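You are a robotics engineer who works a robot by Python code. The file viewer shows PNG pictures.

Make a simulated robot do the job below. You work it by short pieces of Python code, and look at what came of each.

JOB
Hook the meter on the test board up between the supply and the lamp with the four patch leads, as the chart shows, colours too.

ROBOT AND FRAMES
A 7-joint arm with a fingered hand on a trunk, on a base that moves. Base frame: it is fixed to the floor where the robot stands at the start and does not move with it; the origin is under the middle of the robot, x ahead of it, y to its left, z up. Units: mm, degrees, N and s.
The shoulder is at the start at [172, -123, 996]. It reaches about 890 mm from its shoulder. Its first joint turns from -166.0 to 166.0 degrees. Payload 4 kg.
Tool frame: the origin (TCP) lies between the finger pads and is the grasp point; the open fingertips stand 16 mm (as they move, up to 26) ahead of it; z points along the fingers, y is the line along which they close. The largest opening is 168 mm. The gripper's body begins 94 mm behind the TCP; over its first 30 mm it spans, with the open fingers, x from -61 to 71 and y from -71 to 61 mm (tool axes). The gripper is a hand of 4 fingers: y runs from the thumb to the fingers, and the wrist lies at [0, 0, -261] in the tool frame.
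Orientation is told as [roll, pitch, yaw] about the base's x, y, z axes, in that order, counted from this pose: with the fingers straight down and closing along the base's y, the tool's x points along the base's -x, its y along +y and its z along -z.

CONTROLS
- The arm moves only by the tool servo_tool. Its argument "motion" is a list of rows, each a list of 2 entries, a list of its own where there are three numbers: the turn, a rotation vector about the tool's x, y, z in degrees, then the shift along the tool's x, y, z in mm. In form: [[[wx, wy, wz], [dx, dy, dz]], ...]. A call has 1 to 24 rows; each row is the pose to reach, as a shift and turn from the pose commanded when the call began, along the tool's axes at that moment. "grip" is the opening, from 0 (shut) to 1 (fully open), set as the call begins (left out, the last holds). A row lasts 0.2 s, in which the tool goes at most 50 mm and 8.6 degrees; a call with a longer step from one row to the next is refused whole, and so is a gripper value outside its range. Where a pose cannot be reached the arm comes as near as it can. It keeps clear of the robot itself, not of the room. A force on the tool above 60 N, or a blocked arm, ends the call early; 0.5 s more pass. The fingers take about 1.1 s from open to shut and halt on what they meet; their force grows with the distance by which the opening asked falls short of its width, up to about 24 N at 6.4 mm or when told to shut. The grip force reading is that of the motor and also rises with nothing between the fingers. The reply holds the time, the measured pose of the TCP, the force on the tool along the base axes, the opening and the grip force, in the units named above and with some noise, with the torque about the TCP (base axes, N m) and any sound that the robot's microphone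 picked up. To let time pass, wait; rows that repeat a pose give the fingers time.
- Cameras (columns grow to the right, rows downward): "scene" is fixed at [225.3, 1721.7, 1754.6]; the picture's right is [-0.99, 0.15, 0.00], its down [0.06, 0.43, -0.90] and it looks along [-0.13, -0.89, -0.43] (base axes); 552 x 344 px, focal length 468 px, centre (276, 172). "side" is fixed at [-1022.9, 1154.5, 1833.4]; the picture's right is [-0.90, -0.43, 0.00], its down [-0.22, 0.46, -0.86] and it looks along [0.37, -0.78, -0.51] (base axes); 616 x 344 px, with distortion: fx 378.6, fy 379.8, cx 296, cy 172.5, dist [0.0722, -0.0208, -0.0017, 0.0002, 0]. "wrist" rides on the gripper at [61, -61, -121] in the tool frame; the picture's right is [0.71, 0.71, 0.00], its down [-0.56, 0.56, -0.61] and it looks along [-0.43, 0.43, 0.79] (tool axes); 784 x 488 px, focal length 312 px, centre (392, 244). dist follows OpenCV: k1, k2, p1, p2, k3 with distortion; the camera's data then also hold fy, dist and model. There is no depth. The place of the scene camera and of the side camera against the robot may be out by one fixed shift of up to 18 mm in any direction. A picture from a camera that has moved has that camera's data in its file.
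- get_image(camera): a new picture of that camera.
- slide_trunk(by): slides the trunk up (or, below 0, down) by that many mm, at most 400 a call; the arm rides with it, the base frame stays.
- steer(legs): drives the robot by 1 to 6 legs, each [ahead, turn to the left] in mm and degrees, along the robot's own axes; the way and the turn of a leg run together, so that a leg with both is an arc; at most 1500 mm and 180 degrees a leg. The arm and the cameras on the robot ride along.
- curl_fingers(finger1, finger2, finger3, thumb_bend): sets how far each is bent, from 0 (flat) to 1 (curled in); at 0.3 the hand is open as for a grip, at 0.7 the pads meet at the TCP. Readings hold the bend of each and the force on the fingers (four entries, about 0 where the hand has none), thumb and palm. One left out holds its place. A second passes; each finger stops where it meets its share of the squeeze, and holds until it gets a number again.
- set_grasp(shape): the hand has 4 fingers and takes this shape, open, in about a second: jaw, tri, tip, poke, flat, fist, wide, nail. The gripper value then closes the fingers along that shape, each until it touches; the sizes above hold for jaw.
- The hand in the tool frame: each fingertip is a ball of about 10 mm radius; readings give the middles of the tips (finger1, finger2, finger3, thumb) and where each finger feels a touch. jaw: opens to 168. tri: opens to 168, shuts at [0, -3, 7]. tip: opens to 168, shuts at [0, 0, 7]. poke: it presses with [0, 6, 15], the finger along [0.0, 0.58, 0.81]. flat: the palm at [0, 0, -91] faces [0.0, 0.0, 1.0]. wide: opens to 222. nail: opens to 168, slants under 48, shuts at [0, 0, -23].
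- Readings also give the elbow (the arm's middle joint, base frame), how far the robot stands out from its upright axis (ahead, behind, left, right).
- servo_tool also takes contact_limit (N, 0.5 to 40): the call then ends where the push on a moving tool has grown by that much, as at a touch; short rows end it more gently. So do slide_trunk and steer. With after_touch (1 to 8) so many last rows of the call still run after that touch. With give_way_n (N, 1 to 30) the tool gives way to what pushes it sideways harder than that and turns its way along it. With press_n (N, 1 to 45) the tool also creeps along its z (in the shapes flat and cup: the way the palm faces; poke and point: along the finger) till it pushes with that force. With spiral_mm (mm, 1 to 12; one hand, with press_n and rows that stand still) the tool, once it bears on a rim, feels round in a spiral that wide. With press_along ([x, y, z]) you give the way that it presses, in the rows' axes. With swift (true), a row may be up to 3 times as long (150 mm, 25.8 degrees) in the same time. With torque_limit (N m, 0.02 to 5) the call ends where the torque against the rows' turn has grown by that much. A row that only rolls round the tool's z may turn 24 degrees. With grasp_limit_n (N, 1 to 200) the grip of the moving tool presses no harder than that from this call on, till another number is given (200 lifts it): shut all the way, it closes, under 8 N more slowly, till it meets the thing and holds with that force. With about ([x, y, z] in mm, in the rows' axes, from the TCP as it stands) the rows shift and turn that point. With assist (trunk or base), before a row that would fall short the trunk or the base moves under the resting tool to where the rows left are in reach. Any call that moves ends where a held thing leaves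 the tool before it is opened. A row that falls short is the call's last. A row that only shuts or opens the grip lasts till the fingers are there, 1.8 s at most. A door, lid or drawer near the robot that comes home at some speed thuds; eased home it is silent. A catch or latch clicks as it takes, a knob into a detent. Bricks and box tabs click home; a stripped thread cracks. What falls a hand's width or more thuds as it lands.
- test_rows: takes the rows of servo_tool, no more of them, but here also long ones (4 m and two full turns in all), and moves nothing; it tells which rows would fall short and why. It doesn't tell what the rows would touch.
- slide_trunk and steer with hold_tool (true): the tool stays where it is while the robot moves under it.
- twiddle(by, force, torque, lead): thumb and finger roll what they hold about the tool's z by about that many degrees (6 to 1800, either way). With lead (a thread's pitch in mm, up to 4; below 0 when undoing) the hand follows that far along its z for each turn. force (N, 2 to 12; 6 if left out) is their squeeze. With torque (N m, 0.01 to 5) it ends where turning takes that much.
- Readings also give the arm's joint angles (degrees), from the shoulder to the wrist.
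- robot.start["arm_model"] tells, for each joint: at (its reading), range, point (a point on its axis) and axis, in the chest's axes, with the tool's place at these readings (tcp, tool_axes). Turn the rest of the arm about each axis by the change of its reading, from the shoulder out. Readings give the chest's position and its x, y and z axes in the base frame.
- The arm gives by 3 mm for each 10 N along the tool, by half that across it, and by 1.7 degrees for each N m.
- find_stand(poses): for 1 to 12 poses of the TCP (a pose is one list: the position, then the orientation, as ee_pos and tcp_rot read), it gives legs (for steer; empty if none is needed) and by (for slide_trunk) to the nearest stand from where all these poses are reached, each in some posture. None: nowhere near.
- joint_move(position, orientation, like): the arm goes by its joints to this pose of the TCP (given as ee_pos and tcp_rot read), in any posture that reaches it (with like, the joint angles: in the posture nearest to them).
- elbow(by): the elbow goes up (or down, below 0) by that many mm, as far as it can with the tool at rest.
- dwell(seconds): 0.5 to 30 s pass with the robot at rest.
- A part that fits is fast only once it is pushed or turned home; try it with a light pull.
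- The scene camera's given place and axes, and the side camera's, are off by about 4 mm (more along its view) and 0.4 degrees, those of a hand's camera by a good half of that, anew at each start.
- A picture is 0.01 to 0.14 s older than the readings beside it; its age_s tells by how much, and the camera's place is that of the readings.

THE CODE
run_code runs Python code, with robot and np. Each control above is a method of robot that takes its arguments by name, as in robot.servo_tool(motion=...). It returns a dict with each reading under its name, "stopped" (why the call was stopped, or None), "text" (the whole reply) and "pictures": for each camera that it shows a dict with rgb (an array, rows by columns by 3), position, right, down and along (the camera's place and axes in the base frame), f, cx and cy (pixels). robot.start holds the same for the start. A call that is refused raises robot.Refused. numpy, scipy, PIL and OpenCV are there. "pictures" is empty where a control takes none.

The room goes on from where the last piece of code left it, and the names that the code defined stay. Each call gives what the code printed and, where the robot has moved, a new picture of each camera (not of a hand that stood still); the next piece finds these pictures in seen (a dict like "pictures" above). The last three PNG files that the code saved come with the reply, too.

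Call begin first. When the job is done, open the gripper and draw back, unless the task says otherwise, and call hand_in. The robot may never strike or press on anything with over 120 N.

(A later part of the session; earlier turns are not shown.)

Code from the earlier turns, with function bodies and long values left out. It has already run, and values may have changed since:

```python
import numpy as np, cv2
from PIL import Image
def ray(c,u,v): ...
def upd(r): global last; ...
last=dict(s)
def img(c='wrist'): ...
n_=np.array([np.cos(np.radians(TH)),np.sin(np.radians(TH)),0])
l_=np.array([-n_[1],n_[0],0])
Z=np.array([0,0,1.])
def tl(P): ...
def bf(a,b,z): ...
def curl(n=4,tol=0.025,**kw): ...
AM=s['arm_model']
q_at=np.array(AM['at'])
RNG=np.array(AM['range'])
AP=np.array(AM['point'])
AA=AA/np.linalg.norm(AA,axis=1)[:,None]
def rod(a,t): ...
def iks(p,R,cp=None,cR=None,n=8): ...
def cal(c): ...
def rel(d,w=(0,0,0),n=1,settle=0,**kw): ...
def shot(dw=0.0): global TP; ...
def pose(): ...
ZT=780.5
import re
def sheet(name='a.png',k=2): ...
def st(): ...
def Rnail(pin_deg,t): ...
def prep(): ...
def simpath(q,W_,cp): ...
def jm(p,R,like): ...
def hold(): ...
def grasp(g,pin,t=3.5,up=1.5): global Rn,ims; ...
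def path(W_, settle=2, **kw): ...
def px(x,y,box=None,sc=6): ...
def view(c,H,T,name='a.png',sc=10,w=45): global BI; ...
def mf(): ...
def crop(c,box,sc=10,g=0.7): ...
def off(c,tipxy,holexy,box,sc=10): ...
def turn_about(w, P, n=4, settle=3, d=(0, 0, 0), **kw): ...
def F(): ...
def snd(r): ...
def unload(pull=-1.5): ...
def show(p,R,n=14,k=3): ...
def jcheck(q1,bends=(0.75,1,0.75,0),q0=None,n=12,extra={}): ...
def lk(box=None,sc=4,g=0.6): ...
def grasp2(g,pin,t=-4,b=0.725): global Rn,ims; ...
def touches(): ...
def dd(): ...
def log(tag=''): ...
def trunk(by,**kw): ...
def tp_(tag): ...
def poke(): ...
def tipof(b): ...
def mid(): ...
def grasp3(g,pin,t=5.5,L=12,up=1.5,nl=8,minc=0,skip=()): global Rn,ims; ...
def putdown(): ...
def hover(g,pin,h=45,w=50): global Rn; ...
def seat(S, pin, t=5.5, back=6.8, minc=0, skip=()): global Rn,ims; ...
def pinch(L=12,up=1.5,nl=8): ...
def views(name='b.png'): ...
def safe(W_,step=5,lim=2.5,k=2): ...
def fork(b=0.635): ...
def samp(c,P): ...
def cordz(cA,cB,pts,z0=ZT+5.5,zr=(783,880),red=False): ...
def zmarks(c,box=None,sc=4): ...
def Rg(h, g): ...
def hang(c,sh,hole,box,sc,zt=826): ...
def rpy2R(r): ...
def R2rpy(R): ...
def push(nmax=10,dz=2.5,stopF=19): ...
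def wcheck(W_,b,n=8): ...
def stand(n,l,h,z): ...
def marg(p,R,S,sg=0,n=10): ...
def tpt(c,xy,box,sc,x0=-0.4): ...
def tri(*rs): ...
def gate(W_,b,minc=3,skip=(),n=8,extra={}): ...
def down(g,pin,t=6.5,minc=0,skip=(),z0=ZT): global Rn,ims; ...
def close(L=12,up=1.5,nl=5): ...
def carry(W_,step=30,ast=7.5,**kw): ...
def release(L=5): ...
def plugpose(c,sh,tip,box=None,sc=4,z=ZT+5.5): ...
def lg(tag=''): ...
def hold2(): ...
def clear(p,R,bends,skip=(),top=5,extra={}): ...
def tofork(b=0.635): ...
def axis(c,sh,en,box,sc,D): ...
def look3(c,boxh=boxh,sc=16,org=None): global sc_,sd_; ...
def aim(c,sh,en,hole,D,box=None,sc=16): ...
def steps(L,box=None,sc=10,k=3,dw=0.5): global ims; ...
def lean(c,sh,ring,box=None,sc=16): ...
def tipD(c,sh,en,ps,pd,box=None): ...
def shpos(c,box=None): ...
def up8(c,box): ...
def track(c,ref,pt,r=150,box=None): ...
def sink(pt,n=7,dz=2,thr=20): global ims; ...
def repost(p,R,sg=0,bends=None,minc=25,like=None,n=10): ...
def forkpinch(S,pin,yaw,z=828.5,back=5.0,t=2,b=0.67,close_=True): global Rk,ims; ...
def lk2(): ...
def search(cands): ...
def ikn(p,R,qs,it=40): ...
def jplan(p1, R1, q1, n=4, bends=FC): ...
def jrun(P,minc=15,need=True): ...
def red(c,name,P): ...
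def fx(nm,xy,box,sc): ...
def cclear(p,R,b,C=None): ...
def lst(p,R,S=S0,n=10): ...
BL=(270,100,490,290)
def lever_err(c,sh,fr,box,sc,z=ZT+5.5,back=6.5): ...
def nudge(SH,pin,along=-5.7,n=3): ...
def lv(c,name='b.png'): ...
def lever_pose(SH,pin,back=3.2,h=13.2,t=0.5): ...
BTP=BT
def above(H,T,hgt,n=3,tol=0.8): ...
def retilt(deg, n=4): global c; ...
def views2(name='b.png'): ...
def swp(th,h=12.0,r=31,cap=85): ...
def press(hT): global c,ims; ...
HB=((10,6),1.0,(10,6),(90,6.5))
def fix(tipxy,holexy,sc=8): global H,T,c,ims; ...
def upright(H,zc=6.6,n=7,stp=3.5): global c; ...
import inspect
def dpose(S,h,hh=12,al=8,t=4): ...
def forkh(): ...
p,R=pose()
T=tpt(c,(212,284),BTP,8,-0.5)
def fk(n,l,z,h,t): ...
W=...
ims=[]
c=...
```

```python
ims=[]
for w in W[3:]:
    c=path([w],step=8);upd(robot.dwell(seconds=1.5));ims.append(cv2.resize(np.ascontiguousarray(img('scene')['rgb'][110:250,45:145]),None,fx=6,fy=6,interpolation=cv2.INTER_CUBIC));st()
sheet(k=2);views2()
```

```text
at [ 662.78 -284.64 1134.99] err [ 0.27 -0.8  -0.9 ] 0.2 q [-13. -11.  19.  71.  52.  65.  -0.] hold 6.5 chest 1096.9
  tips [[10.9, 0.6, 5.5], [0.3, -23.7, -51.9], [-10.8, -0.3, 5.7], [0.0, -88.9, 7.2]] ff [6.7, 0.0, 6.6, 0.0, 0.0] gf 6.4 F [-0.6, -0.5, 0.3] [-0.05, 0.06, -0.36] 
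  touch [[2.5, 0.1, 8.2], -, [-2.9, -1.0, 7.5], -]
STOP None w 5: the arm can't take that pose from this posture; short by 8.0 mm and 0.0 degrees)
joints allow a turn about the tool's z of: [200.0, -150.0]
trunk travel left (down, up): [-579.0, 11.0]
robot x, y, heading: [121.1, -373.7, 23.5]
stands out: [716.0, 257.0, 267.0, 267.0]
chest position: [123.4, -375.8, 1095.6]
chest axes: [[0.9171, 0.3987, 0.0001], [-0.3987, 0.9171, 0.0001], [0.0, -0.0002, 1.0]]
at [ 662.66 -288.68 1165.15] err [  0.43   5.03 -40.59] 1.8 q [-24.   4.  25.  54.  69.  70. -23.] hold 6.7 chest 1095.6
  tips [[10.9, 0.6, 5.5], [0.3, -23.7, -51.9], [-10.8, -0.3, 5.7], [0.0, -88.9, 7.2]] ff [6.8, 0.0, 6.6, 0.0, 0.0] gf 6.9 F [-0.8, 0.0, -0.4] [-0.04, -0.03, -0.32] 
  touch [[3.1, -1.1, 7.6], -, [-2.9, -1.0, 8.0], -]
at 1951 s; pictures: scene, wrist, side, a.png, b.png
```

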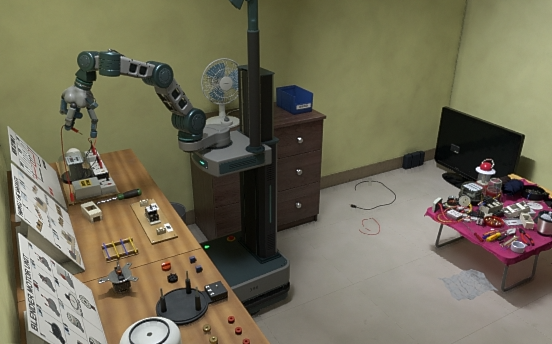

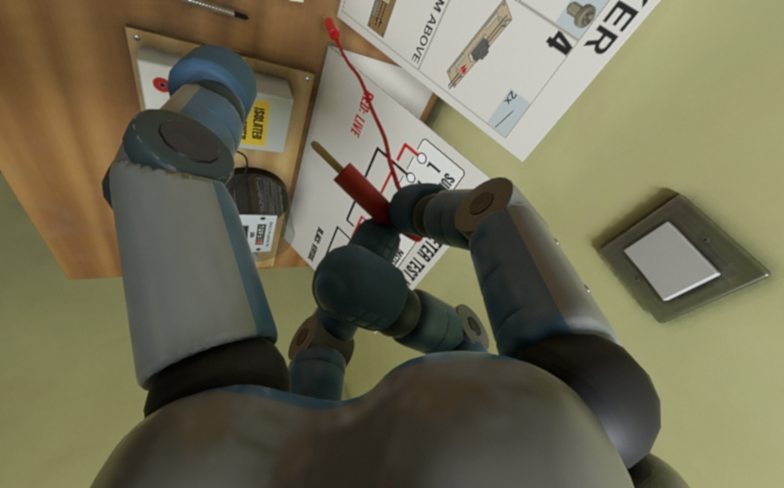

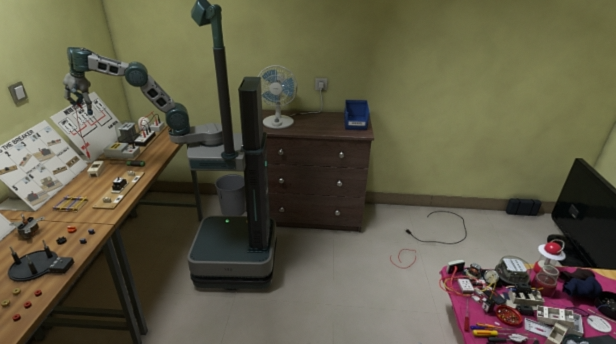

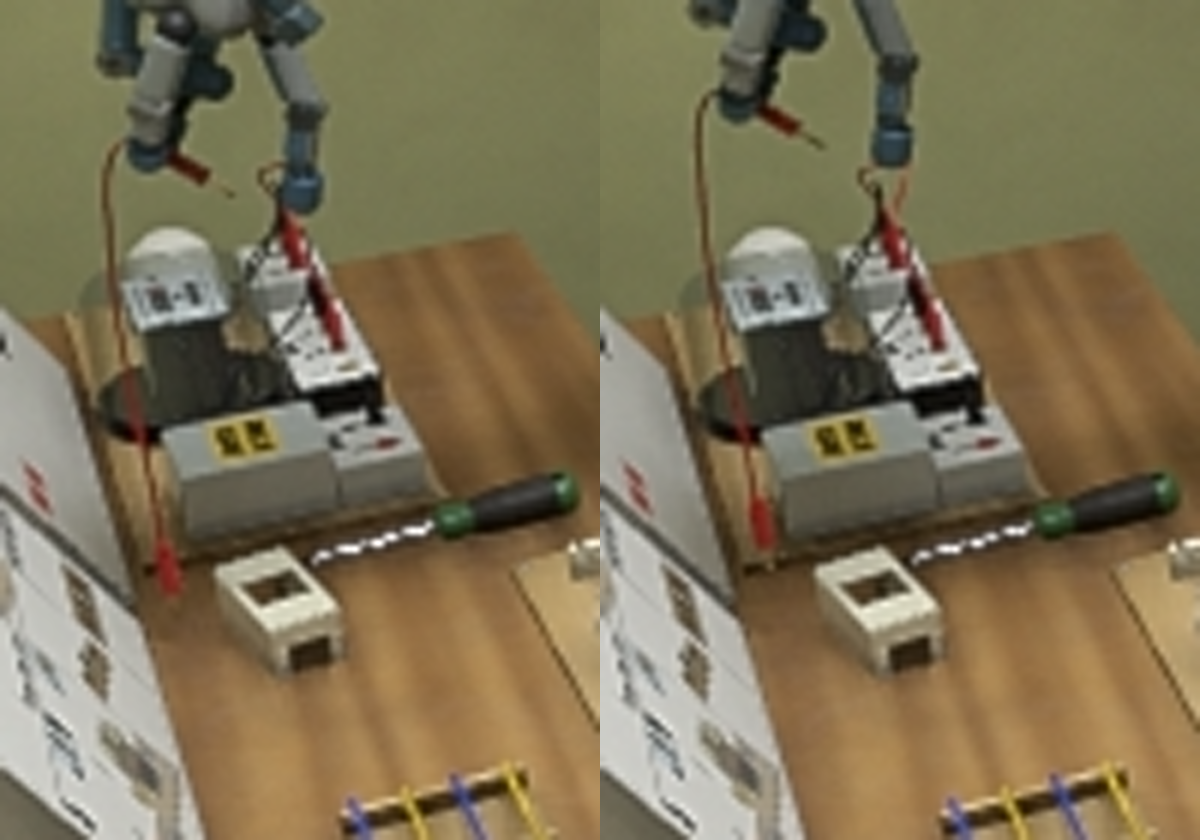

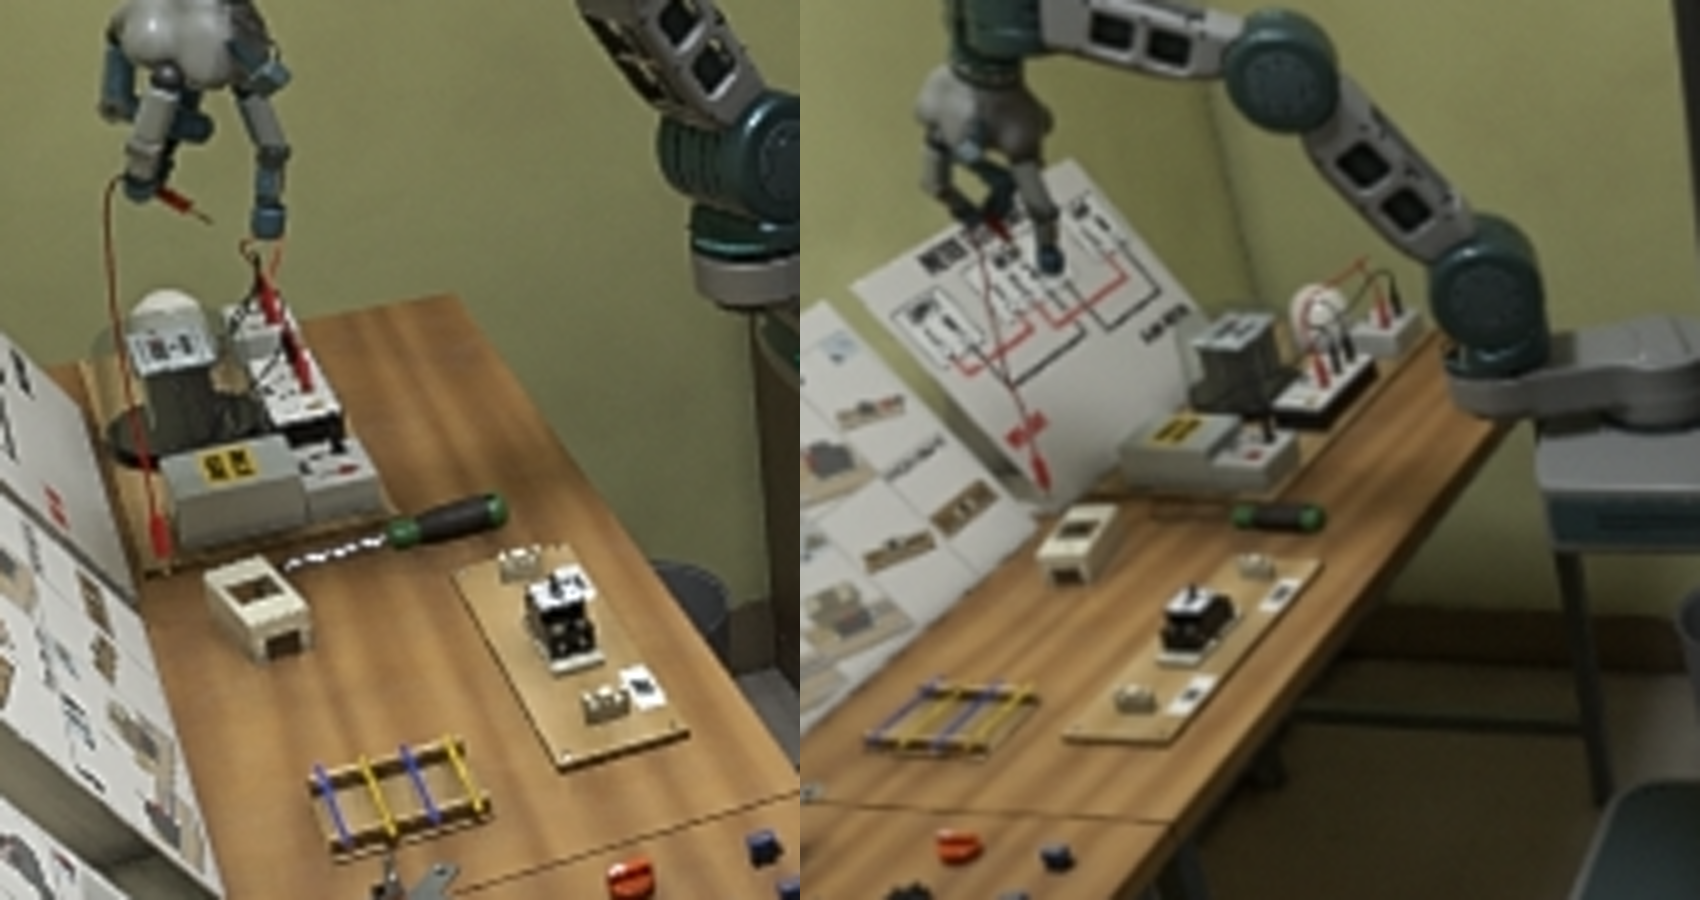

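```python
W=[fk(665,-290,1170,-22,-38),fk(660,-290,1215,-20,-46)]
gate(W,HB,10)
c=path(W,step=8);st();upd(robot.dwell(seconds=1));views2()
print(robot.start['arm_model'] if False else [j['range'] for j in robot.start['arm_model']['joints']] if isinstance(robot.start['arm_model'],dict) and 'joints' in robot.start['arm_model'] else '')
```

```text
(278.7, 'cSN', 'f4tip') (281.5, 'cSN', 'f4tip') every row is in reach
at [ 655.31 -288.81 1220.65] err [-0.3  -0.41  1.13] 0.3 q [-18. -14.   3.  85.  56.  46.  -3.] hold 6.6 chest 1094.5
  tips [[10.9, 0.6, 5.5], [0.3, -23.7, -51.9], [-10.8, -0.3, 5.7], [0.0, -88.9, 7.2]] ff [6.8, 0.0, 6.6, 0.1, 0.0] gf 6.2 F [-0.2, 0.2, -0.1] [0.31, -0.1, -0.15] 
  touch [[2.3, -1.4, 8.5], -, [-3.3, -1.4, 7.9], -]
at 1955 s; pictures: scene, wrist, side, b.png
```

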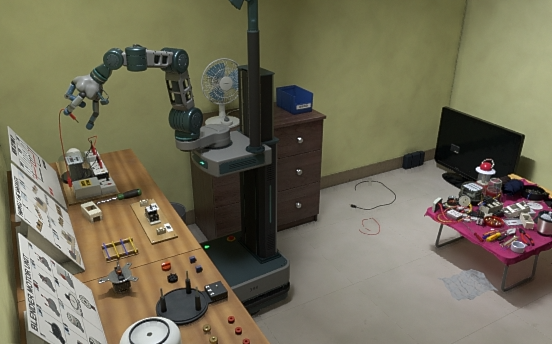

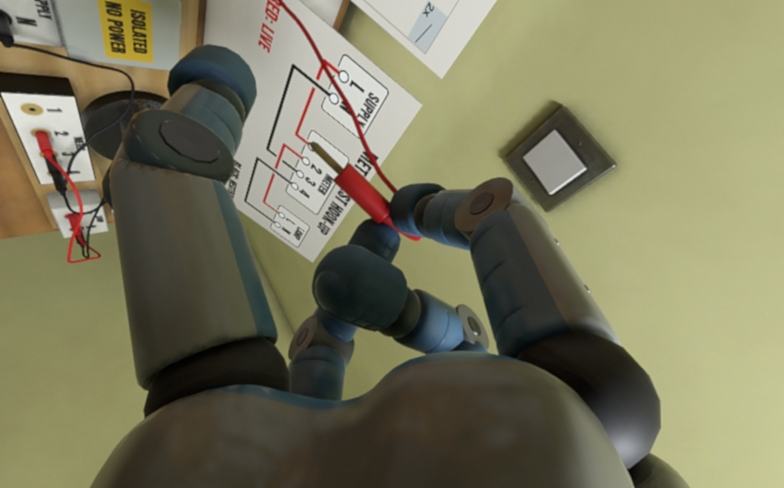

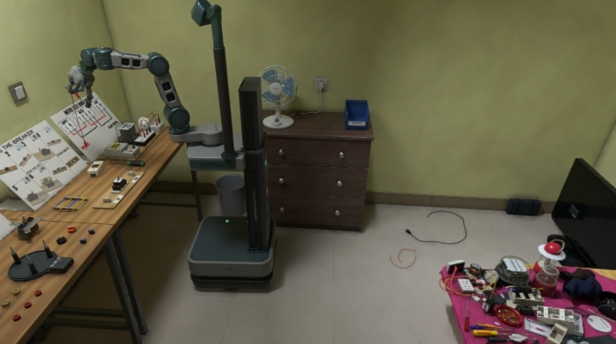

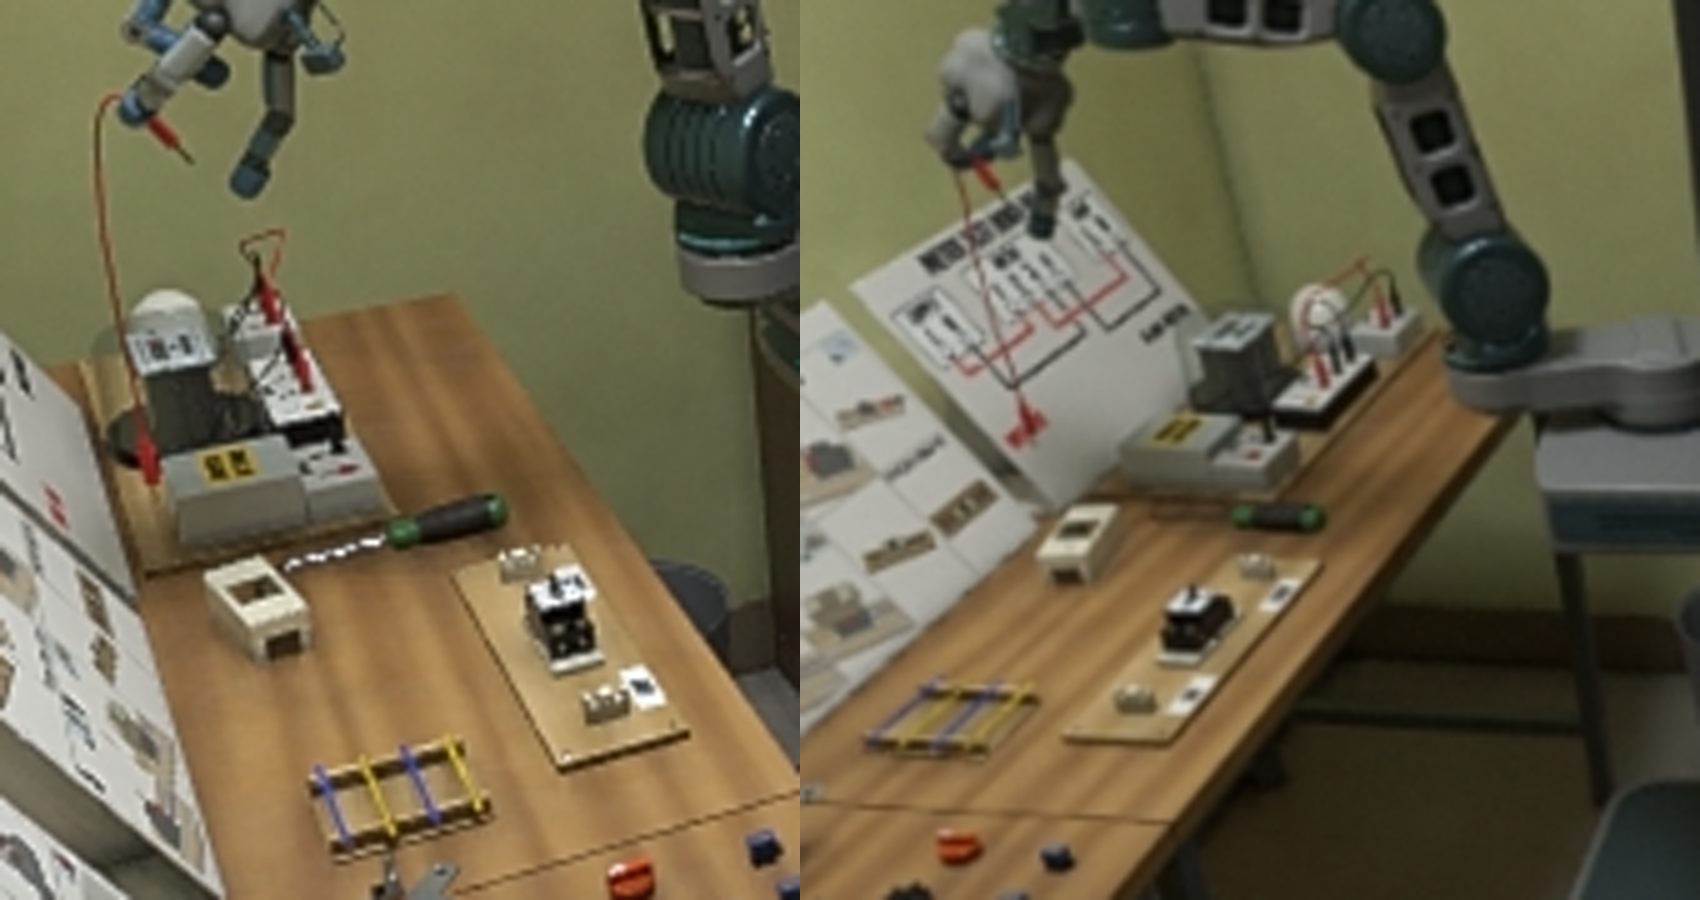

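```python
SHf=bf(405,-425,ZT+5.5)
P={'hang':fk(385,-415,1190,-25,-40),'mid':fk(430,-480,1060,-25,-45),'M1':fk(536,-578,870,-25,-51),'pick':lever_pose(SHf,130,back=3.5,t=1.3),'SL':fk(538,-429,870,-25,-51)}
for bn in (-21,-80,-130,-180):
    for zc in (1095,1000):
        S=stand(bn,-392,2.5,zc);print(bn,zc,{k:marg(*v,S,n=6) for k,v in P.items()})
```

```text
Traceback (most recent call last):
  File "code332", line 5, in <module>
    S=stand(bn,-392,2.5,zc);print(bn,zc,{k:marg(*v,S,n=6) for k,v in P.items()})
                                           ~~~~^^^^^^^^^^
  File "code156", line 7, in marg
    s=[(m,q) for m,q in iks(p,R,*S,n=n) if q[6]*sg>=0]
                        ~~~^^^^^^^^^^^^
  File "code10", line 36, in iks
    q,e=ik(p,R,q0,cp,cR,it=45)
        ~~^^^^^^^^^^^^^^^^^^^^
  File "code10", line 20, in ik
    pp,RR,pts,axs=fk(q,cp,cR,True)
                  ~~^^^^^^^^^^^^^^
TypeError: fk() missing 1 required positional argument: 't'
at 1955 s; pictures: none, as the robot has not moved
```

```python
fkp=fk
import linecache
print(''.join(inspect.findsource(iks)[0][:40]))
```

```text
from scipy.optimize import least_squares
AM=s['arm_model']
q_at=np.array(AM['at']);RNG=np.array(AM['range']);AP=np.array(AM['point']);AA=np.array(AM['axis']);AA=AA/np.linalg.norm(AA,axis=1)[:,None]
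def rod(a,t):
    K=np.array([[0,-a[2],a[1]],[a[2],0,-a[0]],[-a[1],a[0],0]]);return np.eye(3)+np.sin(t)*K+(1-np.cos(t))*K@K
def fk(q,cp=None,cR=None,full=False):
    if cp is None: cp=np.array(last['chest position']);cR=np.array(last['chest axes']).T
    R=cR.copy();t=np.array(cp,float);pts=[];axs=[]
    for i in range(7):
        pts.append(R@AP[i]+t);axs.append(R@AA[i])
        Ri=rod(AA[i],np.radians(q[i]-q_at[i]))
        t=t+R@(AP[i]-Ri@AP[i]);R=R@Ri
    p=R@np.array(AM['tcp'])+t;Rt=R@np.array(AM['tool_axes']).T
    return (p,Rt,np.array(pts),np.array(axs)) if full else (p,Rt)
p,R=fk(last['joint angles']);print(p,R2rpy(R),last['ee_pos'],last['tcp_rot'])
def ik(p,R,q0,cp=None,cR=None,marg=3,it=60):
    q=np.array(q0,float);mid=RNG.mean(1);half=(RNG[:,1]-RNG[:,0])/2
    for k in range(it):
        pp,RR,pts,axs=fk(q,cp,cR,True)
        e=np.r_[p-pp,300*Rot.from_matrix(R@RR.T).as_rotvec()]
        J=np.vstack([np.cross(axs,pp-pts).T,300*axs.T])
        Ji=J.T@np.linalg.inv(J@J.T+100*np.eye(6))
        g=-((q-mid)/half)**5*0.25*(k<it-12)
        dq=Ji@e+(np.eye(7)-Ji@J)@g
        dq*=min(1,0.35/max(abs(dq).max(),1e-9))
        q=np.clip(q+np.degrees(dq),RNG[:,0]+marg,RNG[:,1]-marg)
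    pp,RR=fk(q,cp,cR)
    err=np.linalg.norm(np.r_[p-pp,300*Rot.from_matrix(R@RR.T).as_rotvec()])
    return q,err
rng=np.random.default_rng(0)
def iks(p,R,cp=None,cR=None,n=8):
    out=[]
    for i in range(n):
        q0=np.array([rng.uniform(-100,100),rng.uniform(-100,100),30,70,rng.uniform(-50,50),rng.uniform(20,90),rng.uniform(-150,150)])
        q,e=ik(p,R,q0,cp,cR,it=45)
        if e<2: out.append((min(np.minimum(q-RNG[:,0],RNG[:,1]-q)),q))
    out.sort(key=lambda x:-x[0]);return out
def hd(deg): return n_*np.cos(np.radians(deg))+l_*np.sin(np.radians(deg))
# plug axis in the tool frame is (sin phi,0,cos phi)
at 1955 s; pictures: none, as the robot has not moved
```

```python
def fk(q,cp=None,cR=None,full=False):
    if cp is None: cp=np.array(last['chest position']);cR=np.array(last['chest axes']).T
    R=cR.copy();t=np.array(cp,float);pts=[];axs=[]
    for i in range(7):
        pts.append(R@AP[i]+t);axs.append(R@AA[i])
        Ri=rod(AA[i],np.radians(q[i]-q_at[i]))
        t=t+R@(AP[i]-Ri@AP[i]);R=R@Ri
    p=R@np.array(AM['tcp'])+t;Rt=R@np.array(AM['tool_axes']).T
    return (p,Rt,np.array(pts),np.array(axs)) if full else (p,Rt)
print(fk(last['joint angles'])[0],last['ee_pos'],RNG.tolist())
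for bn in (-21,-80,-130,-180):
    for zc in (1095,1000):
        S=stand(bn,-392,2.5,zc);print(bn,zc)
        for k,v in P.items():print('    ',k,marg(*v,S,n=6))
```

```text
[ 714.99  -33.28 1221.39] [713.6, -33.7, 1220.9] [[-164.0, 164.0], [-135.0, 135.0], [-84.0, 118.0], [2.0, 147.0], [-84.0, 84.0], [-115.0, 115.0], [-172.0, 172.0]]
-21 1095
     hang (21, [-33, 32, -54, 126, 46, 65, -20])
     mid (10, [-62, 120, -18, 137, -22, 18, -15])
     M1 (15, [-41, 100, 33, 132, -27, -28, -35])
     pick (20, [-46, 82, 29, 127, 0, 26, 17])
     SL (16, [-73, 97, 31, 131, 2, -33, 3])
-21 1000
     hang None
     mid (19, [-45, 116, -32, 128, -40, 41, -5])
     M1 (17, [-45, 102, 14, 130, -23, -10, -24])
     pick (24, [69, -86, 14, 123, -2, 43, 71])
     SL (15, [-73, 98, 12, 132, 2, -15, 2])
-80 1095
     hang (30, [-54, 92, -31, 117, -12, 54, 1])
     mid (16, [-59, 104, -11, 131, -13, 16, -9])
     M1 (25, [-41, 89, 36, 122, -18, -26, -21])
     pick (34, [-47, 77, 36, 113, -1, 32, 22])
     SL (24, [53, -94, 39, 123, 47, -4, 63])
-80 1000
     hang (38, [-30, 61, -36, 99, -11, 77, 8])
     mid (21, [-37, 86, -29, 126, -19, 39, -3])
     M1 (23, [74, -89, 19, 124, 32, -4, 33])
     pick (26, [52, -63, 16, 121, -2, 44, 65])
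     SL (24, [-67, 87, 18, 123, 6, -12, 6])
-130 1095
     hang (36, [-53, 79, -22, 111, 1, 51, 0])
     mid (19, [-50, 87, -8, 128, -7, 16, -5])
     M1 (31, [67, -79, 40, 116, 31, -16, 37])
     pick (53, [-53, 81, 45, 94, -1, 42, 25])
     SL (32, [-59, 75, 38, 115, 9, -24, 11])
-130 1000
     hang (45, [-40, 49, -21, 88, 37, 70, -21])
     mid (31, [-44, 81, -16, 116, -8, 35, -2])
     M1 (30, [66, -77, 23, 117, 29, -3, 29])
     pick (42, [-40, 66, 26, 105, -1, 50, 27])
     SL (35, [-64, 81, 25, 112, 8, -8, 7])
-180 1095
     hang (48, [-58, 79, -9, 99, 6, 50, 0])
     mid (30, [-52, 83, 2, 117, -2, 16, -2])
     M1 (51, [-45, 81, 47, 96, -7, -14, -7])
     pick (57, [56, -65, 47, 90, -2, 43, 63])
     SL (52, [-66, 82, 48, 95, 9, -13, 10])
-180 1000
     hang (46, [-52, 69, -5, 75, 20, 69, -11])
     mid (46, [-54, 85, -1, 101, -3, 35, -1])
     M1 (39, [-31, 65, 27, 108, -5, -6, -5])
     pick (56, [-39, 63, 34, 91, -1, 56, 30])
     SL (43, [-57, 71, 30, 104, 10, -4, 9])
at 1955 s; pictures: none, as the robot has not moved
```

```python
r=upd(robot.steer(legs=[[-140,0]]));print(r['stopped']);upd(robot.dwell(seconds=1.5));c=shot();st();print(tl(c['tp']),tl(np.array(last['chest position'])),re.search('robot x.*',last['text']).group(0));views2()
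```

```text
None
  tips [[10.9, 0.6, 5.5], [0.3, -23.7, -51.9], [-10.8, -0.3, 5.7], [0.0, -88.9, 7.2]] ff [6.9, 0.0, 6.7, 0.0, 0.1] gf 7.2 F [0.2, -0.2, -0.5] [0.13, -0.12, -0.29] 
  touch [[2.9, -1.0, 7.8], -, [-2.9, -1.2, 8.4], -]
[ 513.81 -298.04 1221.03] [-159.89 -400.61 1095.2 ] robot x, y, heading: [-4.8, -434.0, 23.2]
at 1960 s; pictures: scene, wrist, side, b.png
```

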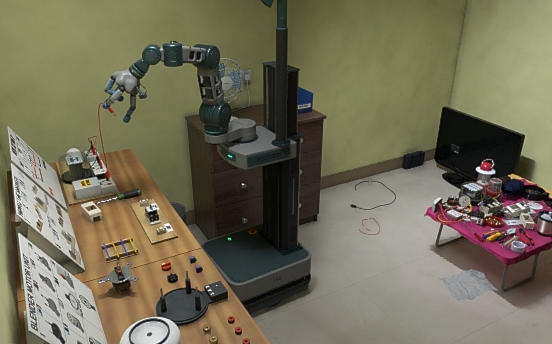

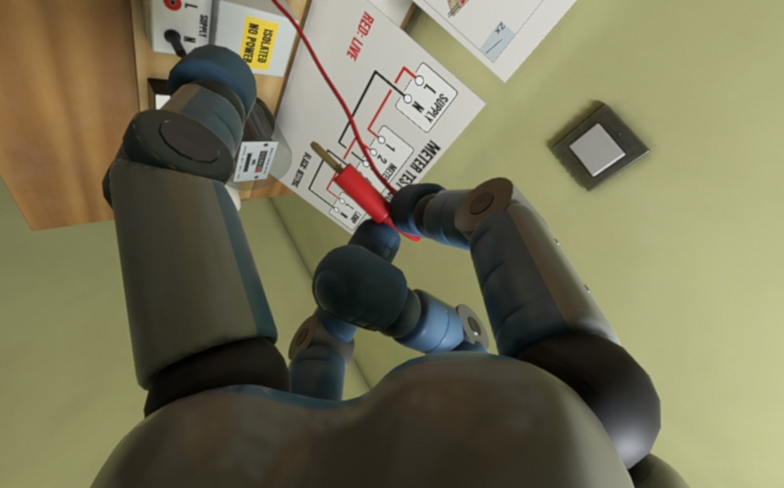

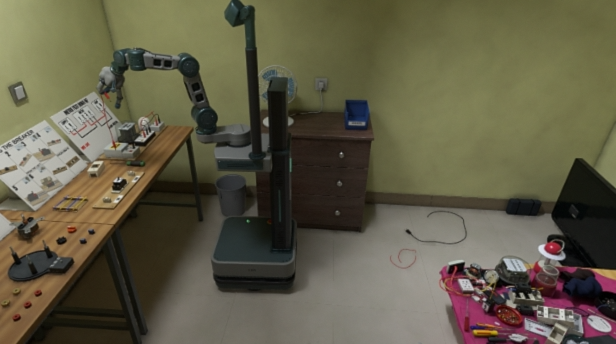

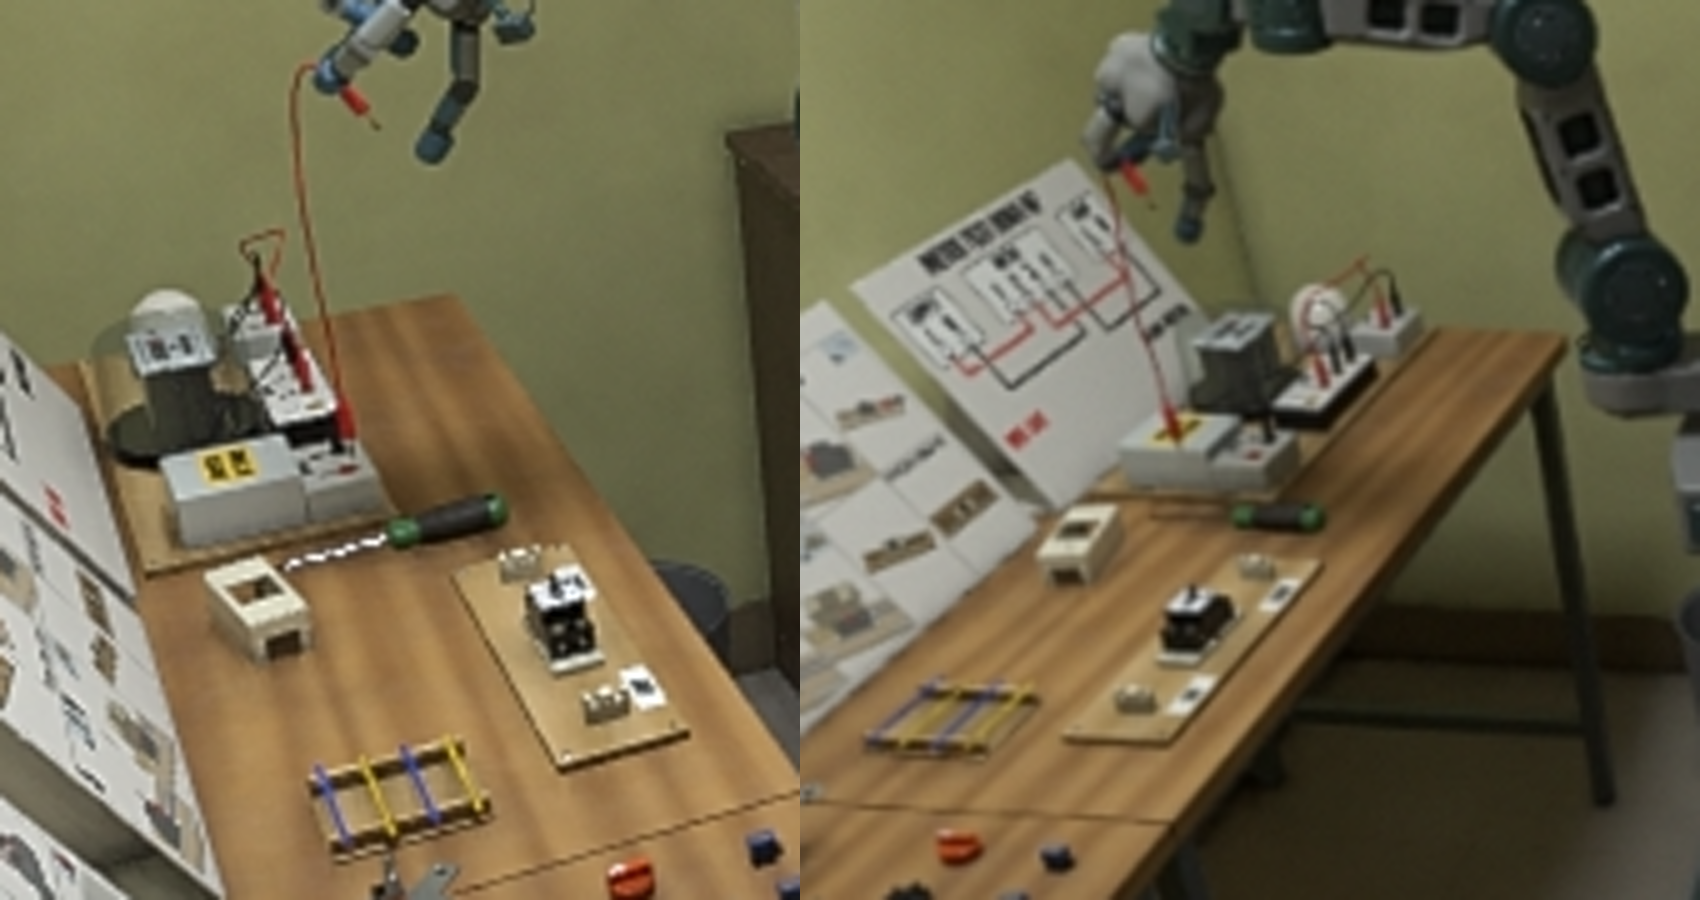

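```python
def tri2(a,b):
    cs=[cal(dict(img('scene'))),cal(dict(img('side')))] if False else [img('scene'),img('side')]
    A_=np.zeros((3,3));b_=np.zeros(3)
    for cc,(u,v) in zip(cs,(a,b)):
        o,d=ray(cc,u,v);d=d/np.linalg.norm(d);M_=np.eye(3)-np.outer(d,d);A_+=M_;b_+=M_@o
    return np.linalg.solve(A_,b_)
def v2(a,b): return tl(tri2((40+(a[0]+.5)/5-.5,90+(a[1]+.5)/5-.5),(40+(b[0]-800+.5)/5-.5,60+(b[1]+.5)/5-.5))).round(0)
print('free plug face',v2((347,440),(1176,437)),'held tip',v2((378,128),(1153,208)),'true',tl(c['tp']+c['tR']@T))
W=[fkp(430,-370,1215,-22,-42),fkp(385,-410,1190,-25,-36)]
gate(W,HB,10);c=path(W,step=8);upd(robot.dwell(seconds=2));st();views2()
```

```text
free plug face [ 570. -334.  890.] held tip [ 512. -308. 1160.] true [ 494.21 -291.39 1167.78]
(304.2, 'cSN', 'f4tip') (312.5, 'cSN', 'f4tip') every row is in reach
at [ 382.88 -406.33 1195.01] err [ 1.34  2.05 -0.25] 0.3 q [-11. -14. -25. 110.  57.  57.  -7.] hold 6.6 chest 1095.2
  tips [[10.9, 0.6, 5.5], [0.3, -23.7, -51.9], [-10.8, -0.3, 5.7], [0.0, -88.9, 7.2]] ff [6.8, 0.0, 6.6, 0.1, 0.0] gf 7.1 F [0.3, -0.2, 0.2] [-0.06, 0.1, -0.48] 
  touch [[2.8, -0.8, 8.4], -, [-3.1, -1.1, 8.1], -]
at 1969 s; pictures: scene, wrist, side, b.png
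```

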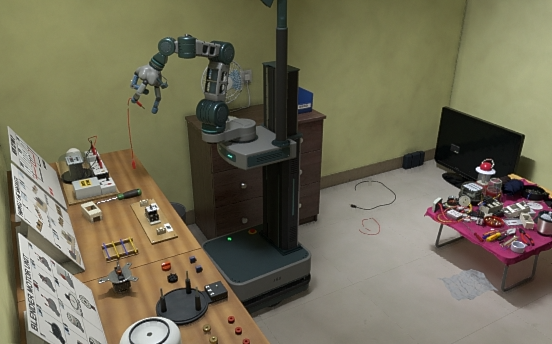

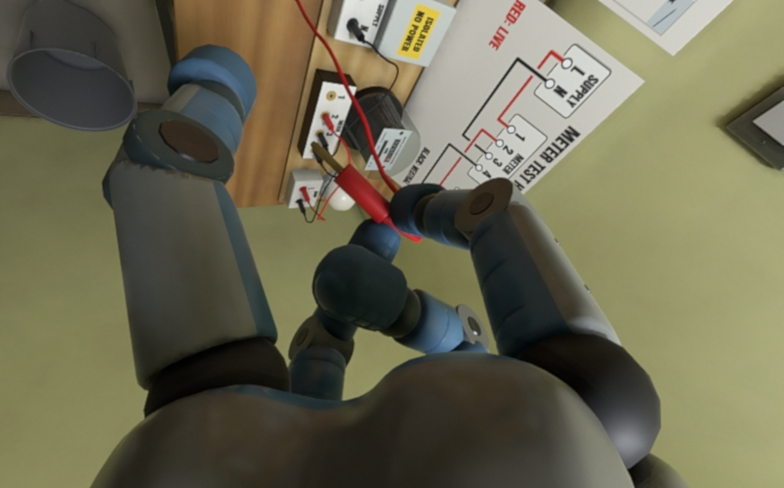

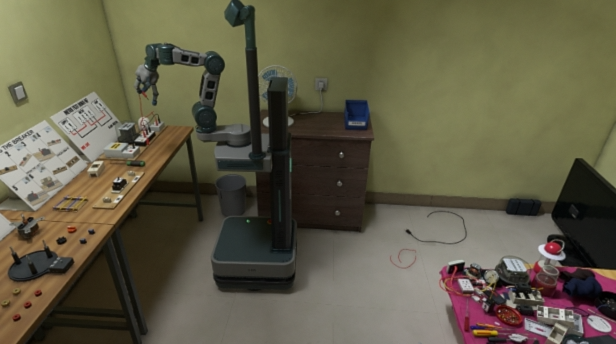

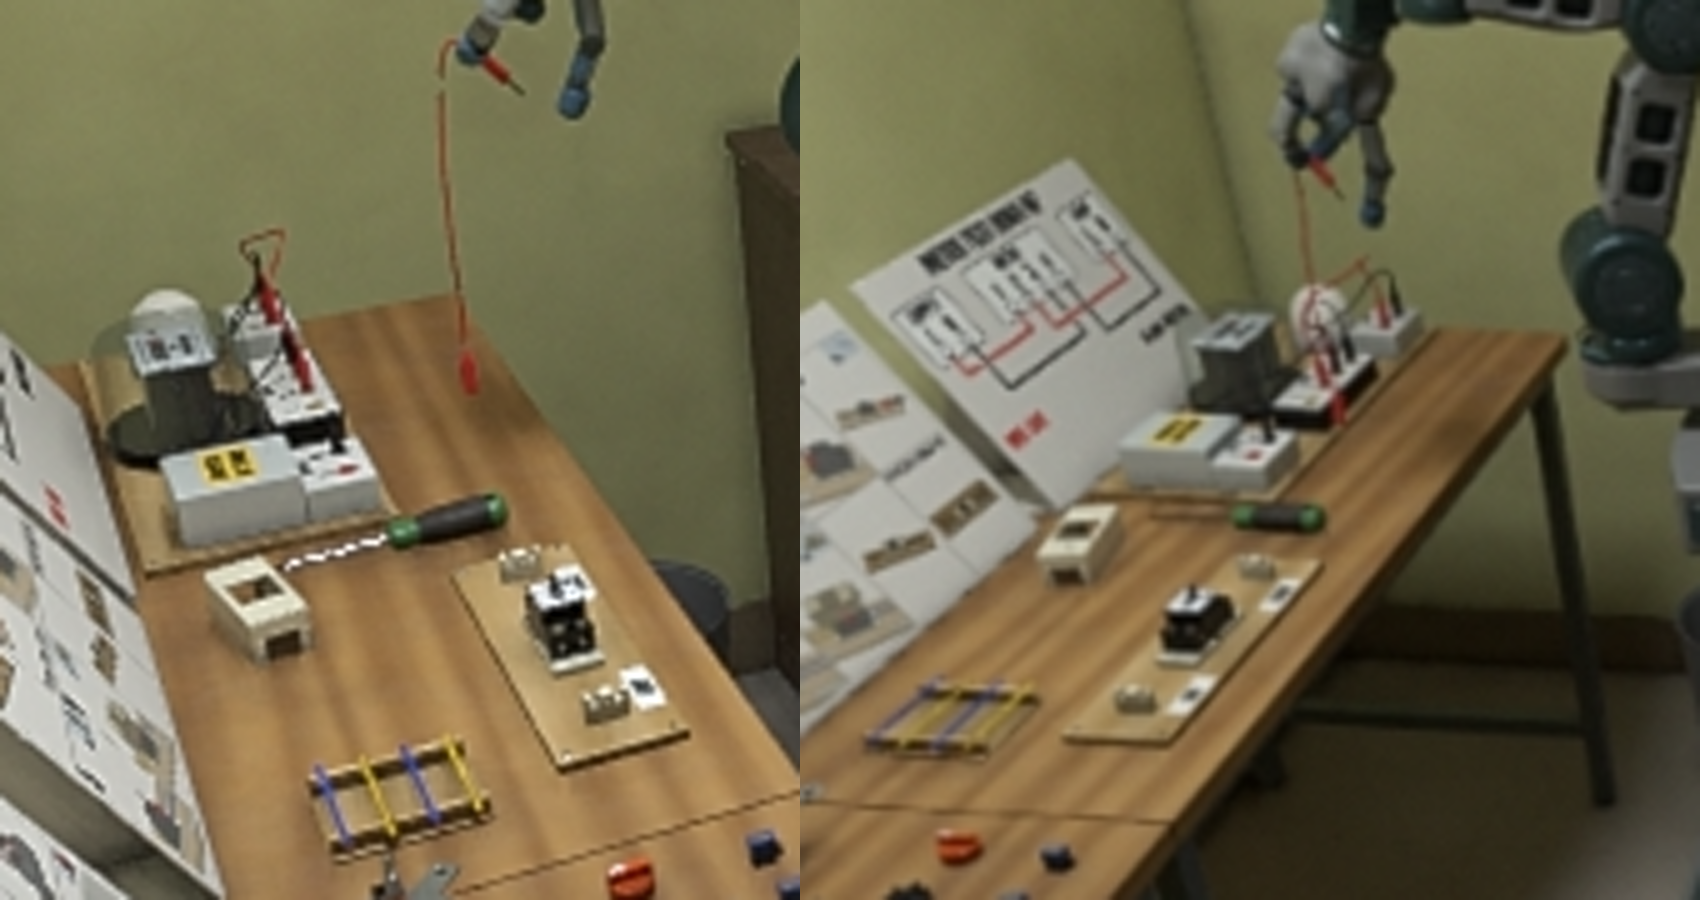

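```python
print('free plug face',v2((472,393),(1341,425))-np.array([18,-17,-8]))
W=[fkp(355,-395,1165,-25,-33),fkp(355,-395,1120,-25,-33),fkp(385,-432,1100,-25,-36),fkp(425,-480,1065,-25,-41),fkp(475,-535,1010,-25,-47),fkp(515,-567,965,-25,-51)]
gate(W,HB,10)
ims=[]
def sv(): return cv2.resize(np.ascontiguousarray(img('scene')['rgb'][110:215,80:175]),None,fx=6,fy=6,interpolation=cv2.INTER_CUBIC)
for w in W[:4]:
    c=path([w],step=8);ims.append(sv())
sheet(k=2);views2()
```

```text
free plug face [ 425. -425.  866.]
(313.4, 'cSN', 'f1tip') (278.4, 'cSN', 'f1tip') (237.1, 'cSN', 'f1tip') (182.3, 'cSN', 'f1tip') (100.4, 'archR', 'f3tip') (34.3, 'archR', 'f3tip') every row is in reach
at [ 352.47 -394.89 1171.18] err [ 0.68 -1.39  0.73] 0.6 q [-14. -14. -28. 116.  59.  59.  -5.] hold 6.6 chest 1095.2
at [ 350.3  -394.27 1123.83] err [-1.49 -0.76 -1.62] 0.6 q [-10. -18. -33. 129.  48.  53.   9.] hold 6.6 chest 1095.2
at [ 381.18 -430.66 1105.24] err [-0.36 -0.28 -0.02] 0.3 q [ -2. -18. -30. 132.  38.  45.  13.] hold 6.6 chest 1095.2
at [ 421.   -478.39 1072.34] err [-0.14 -0.19  2.44] 0.5 q [  7. -17. -23. 137.  27.  28.  16.] hold 6.6 chest 1095.2
at 1979 s; pictures: scene, wrist, side, a.png, b.png
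```

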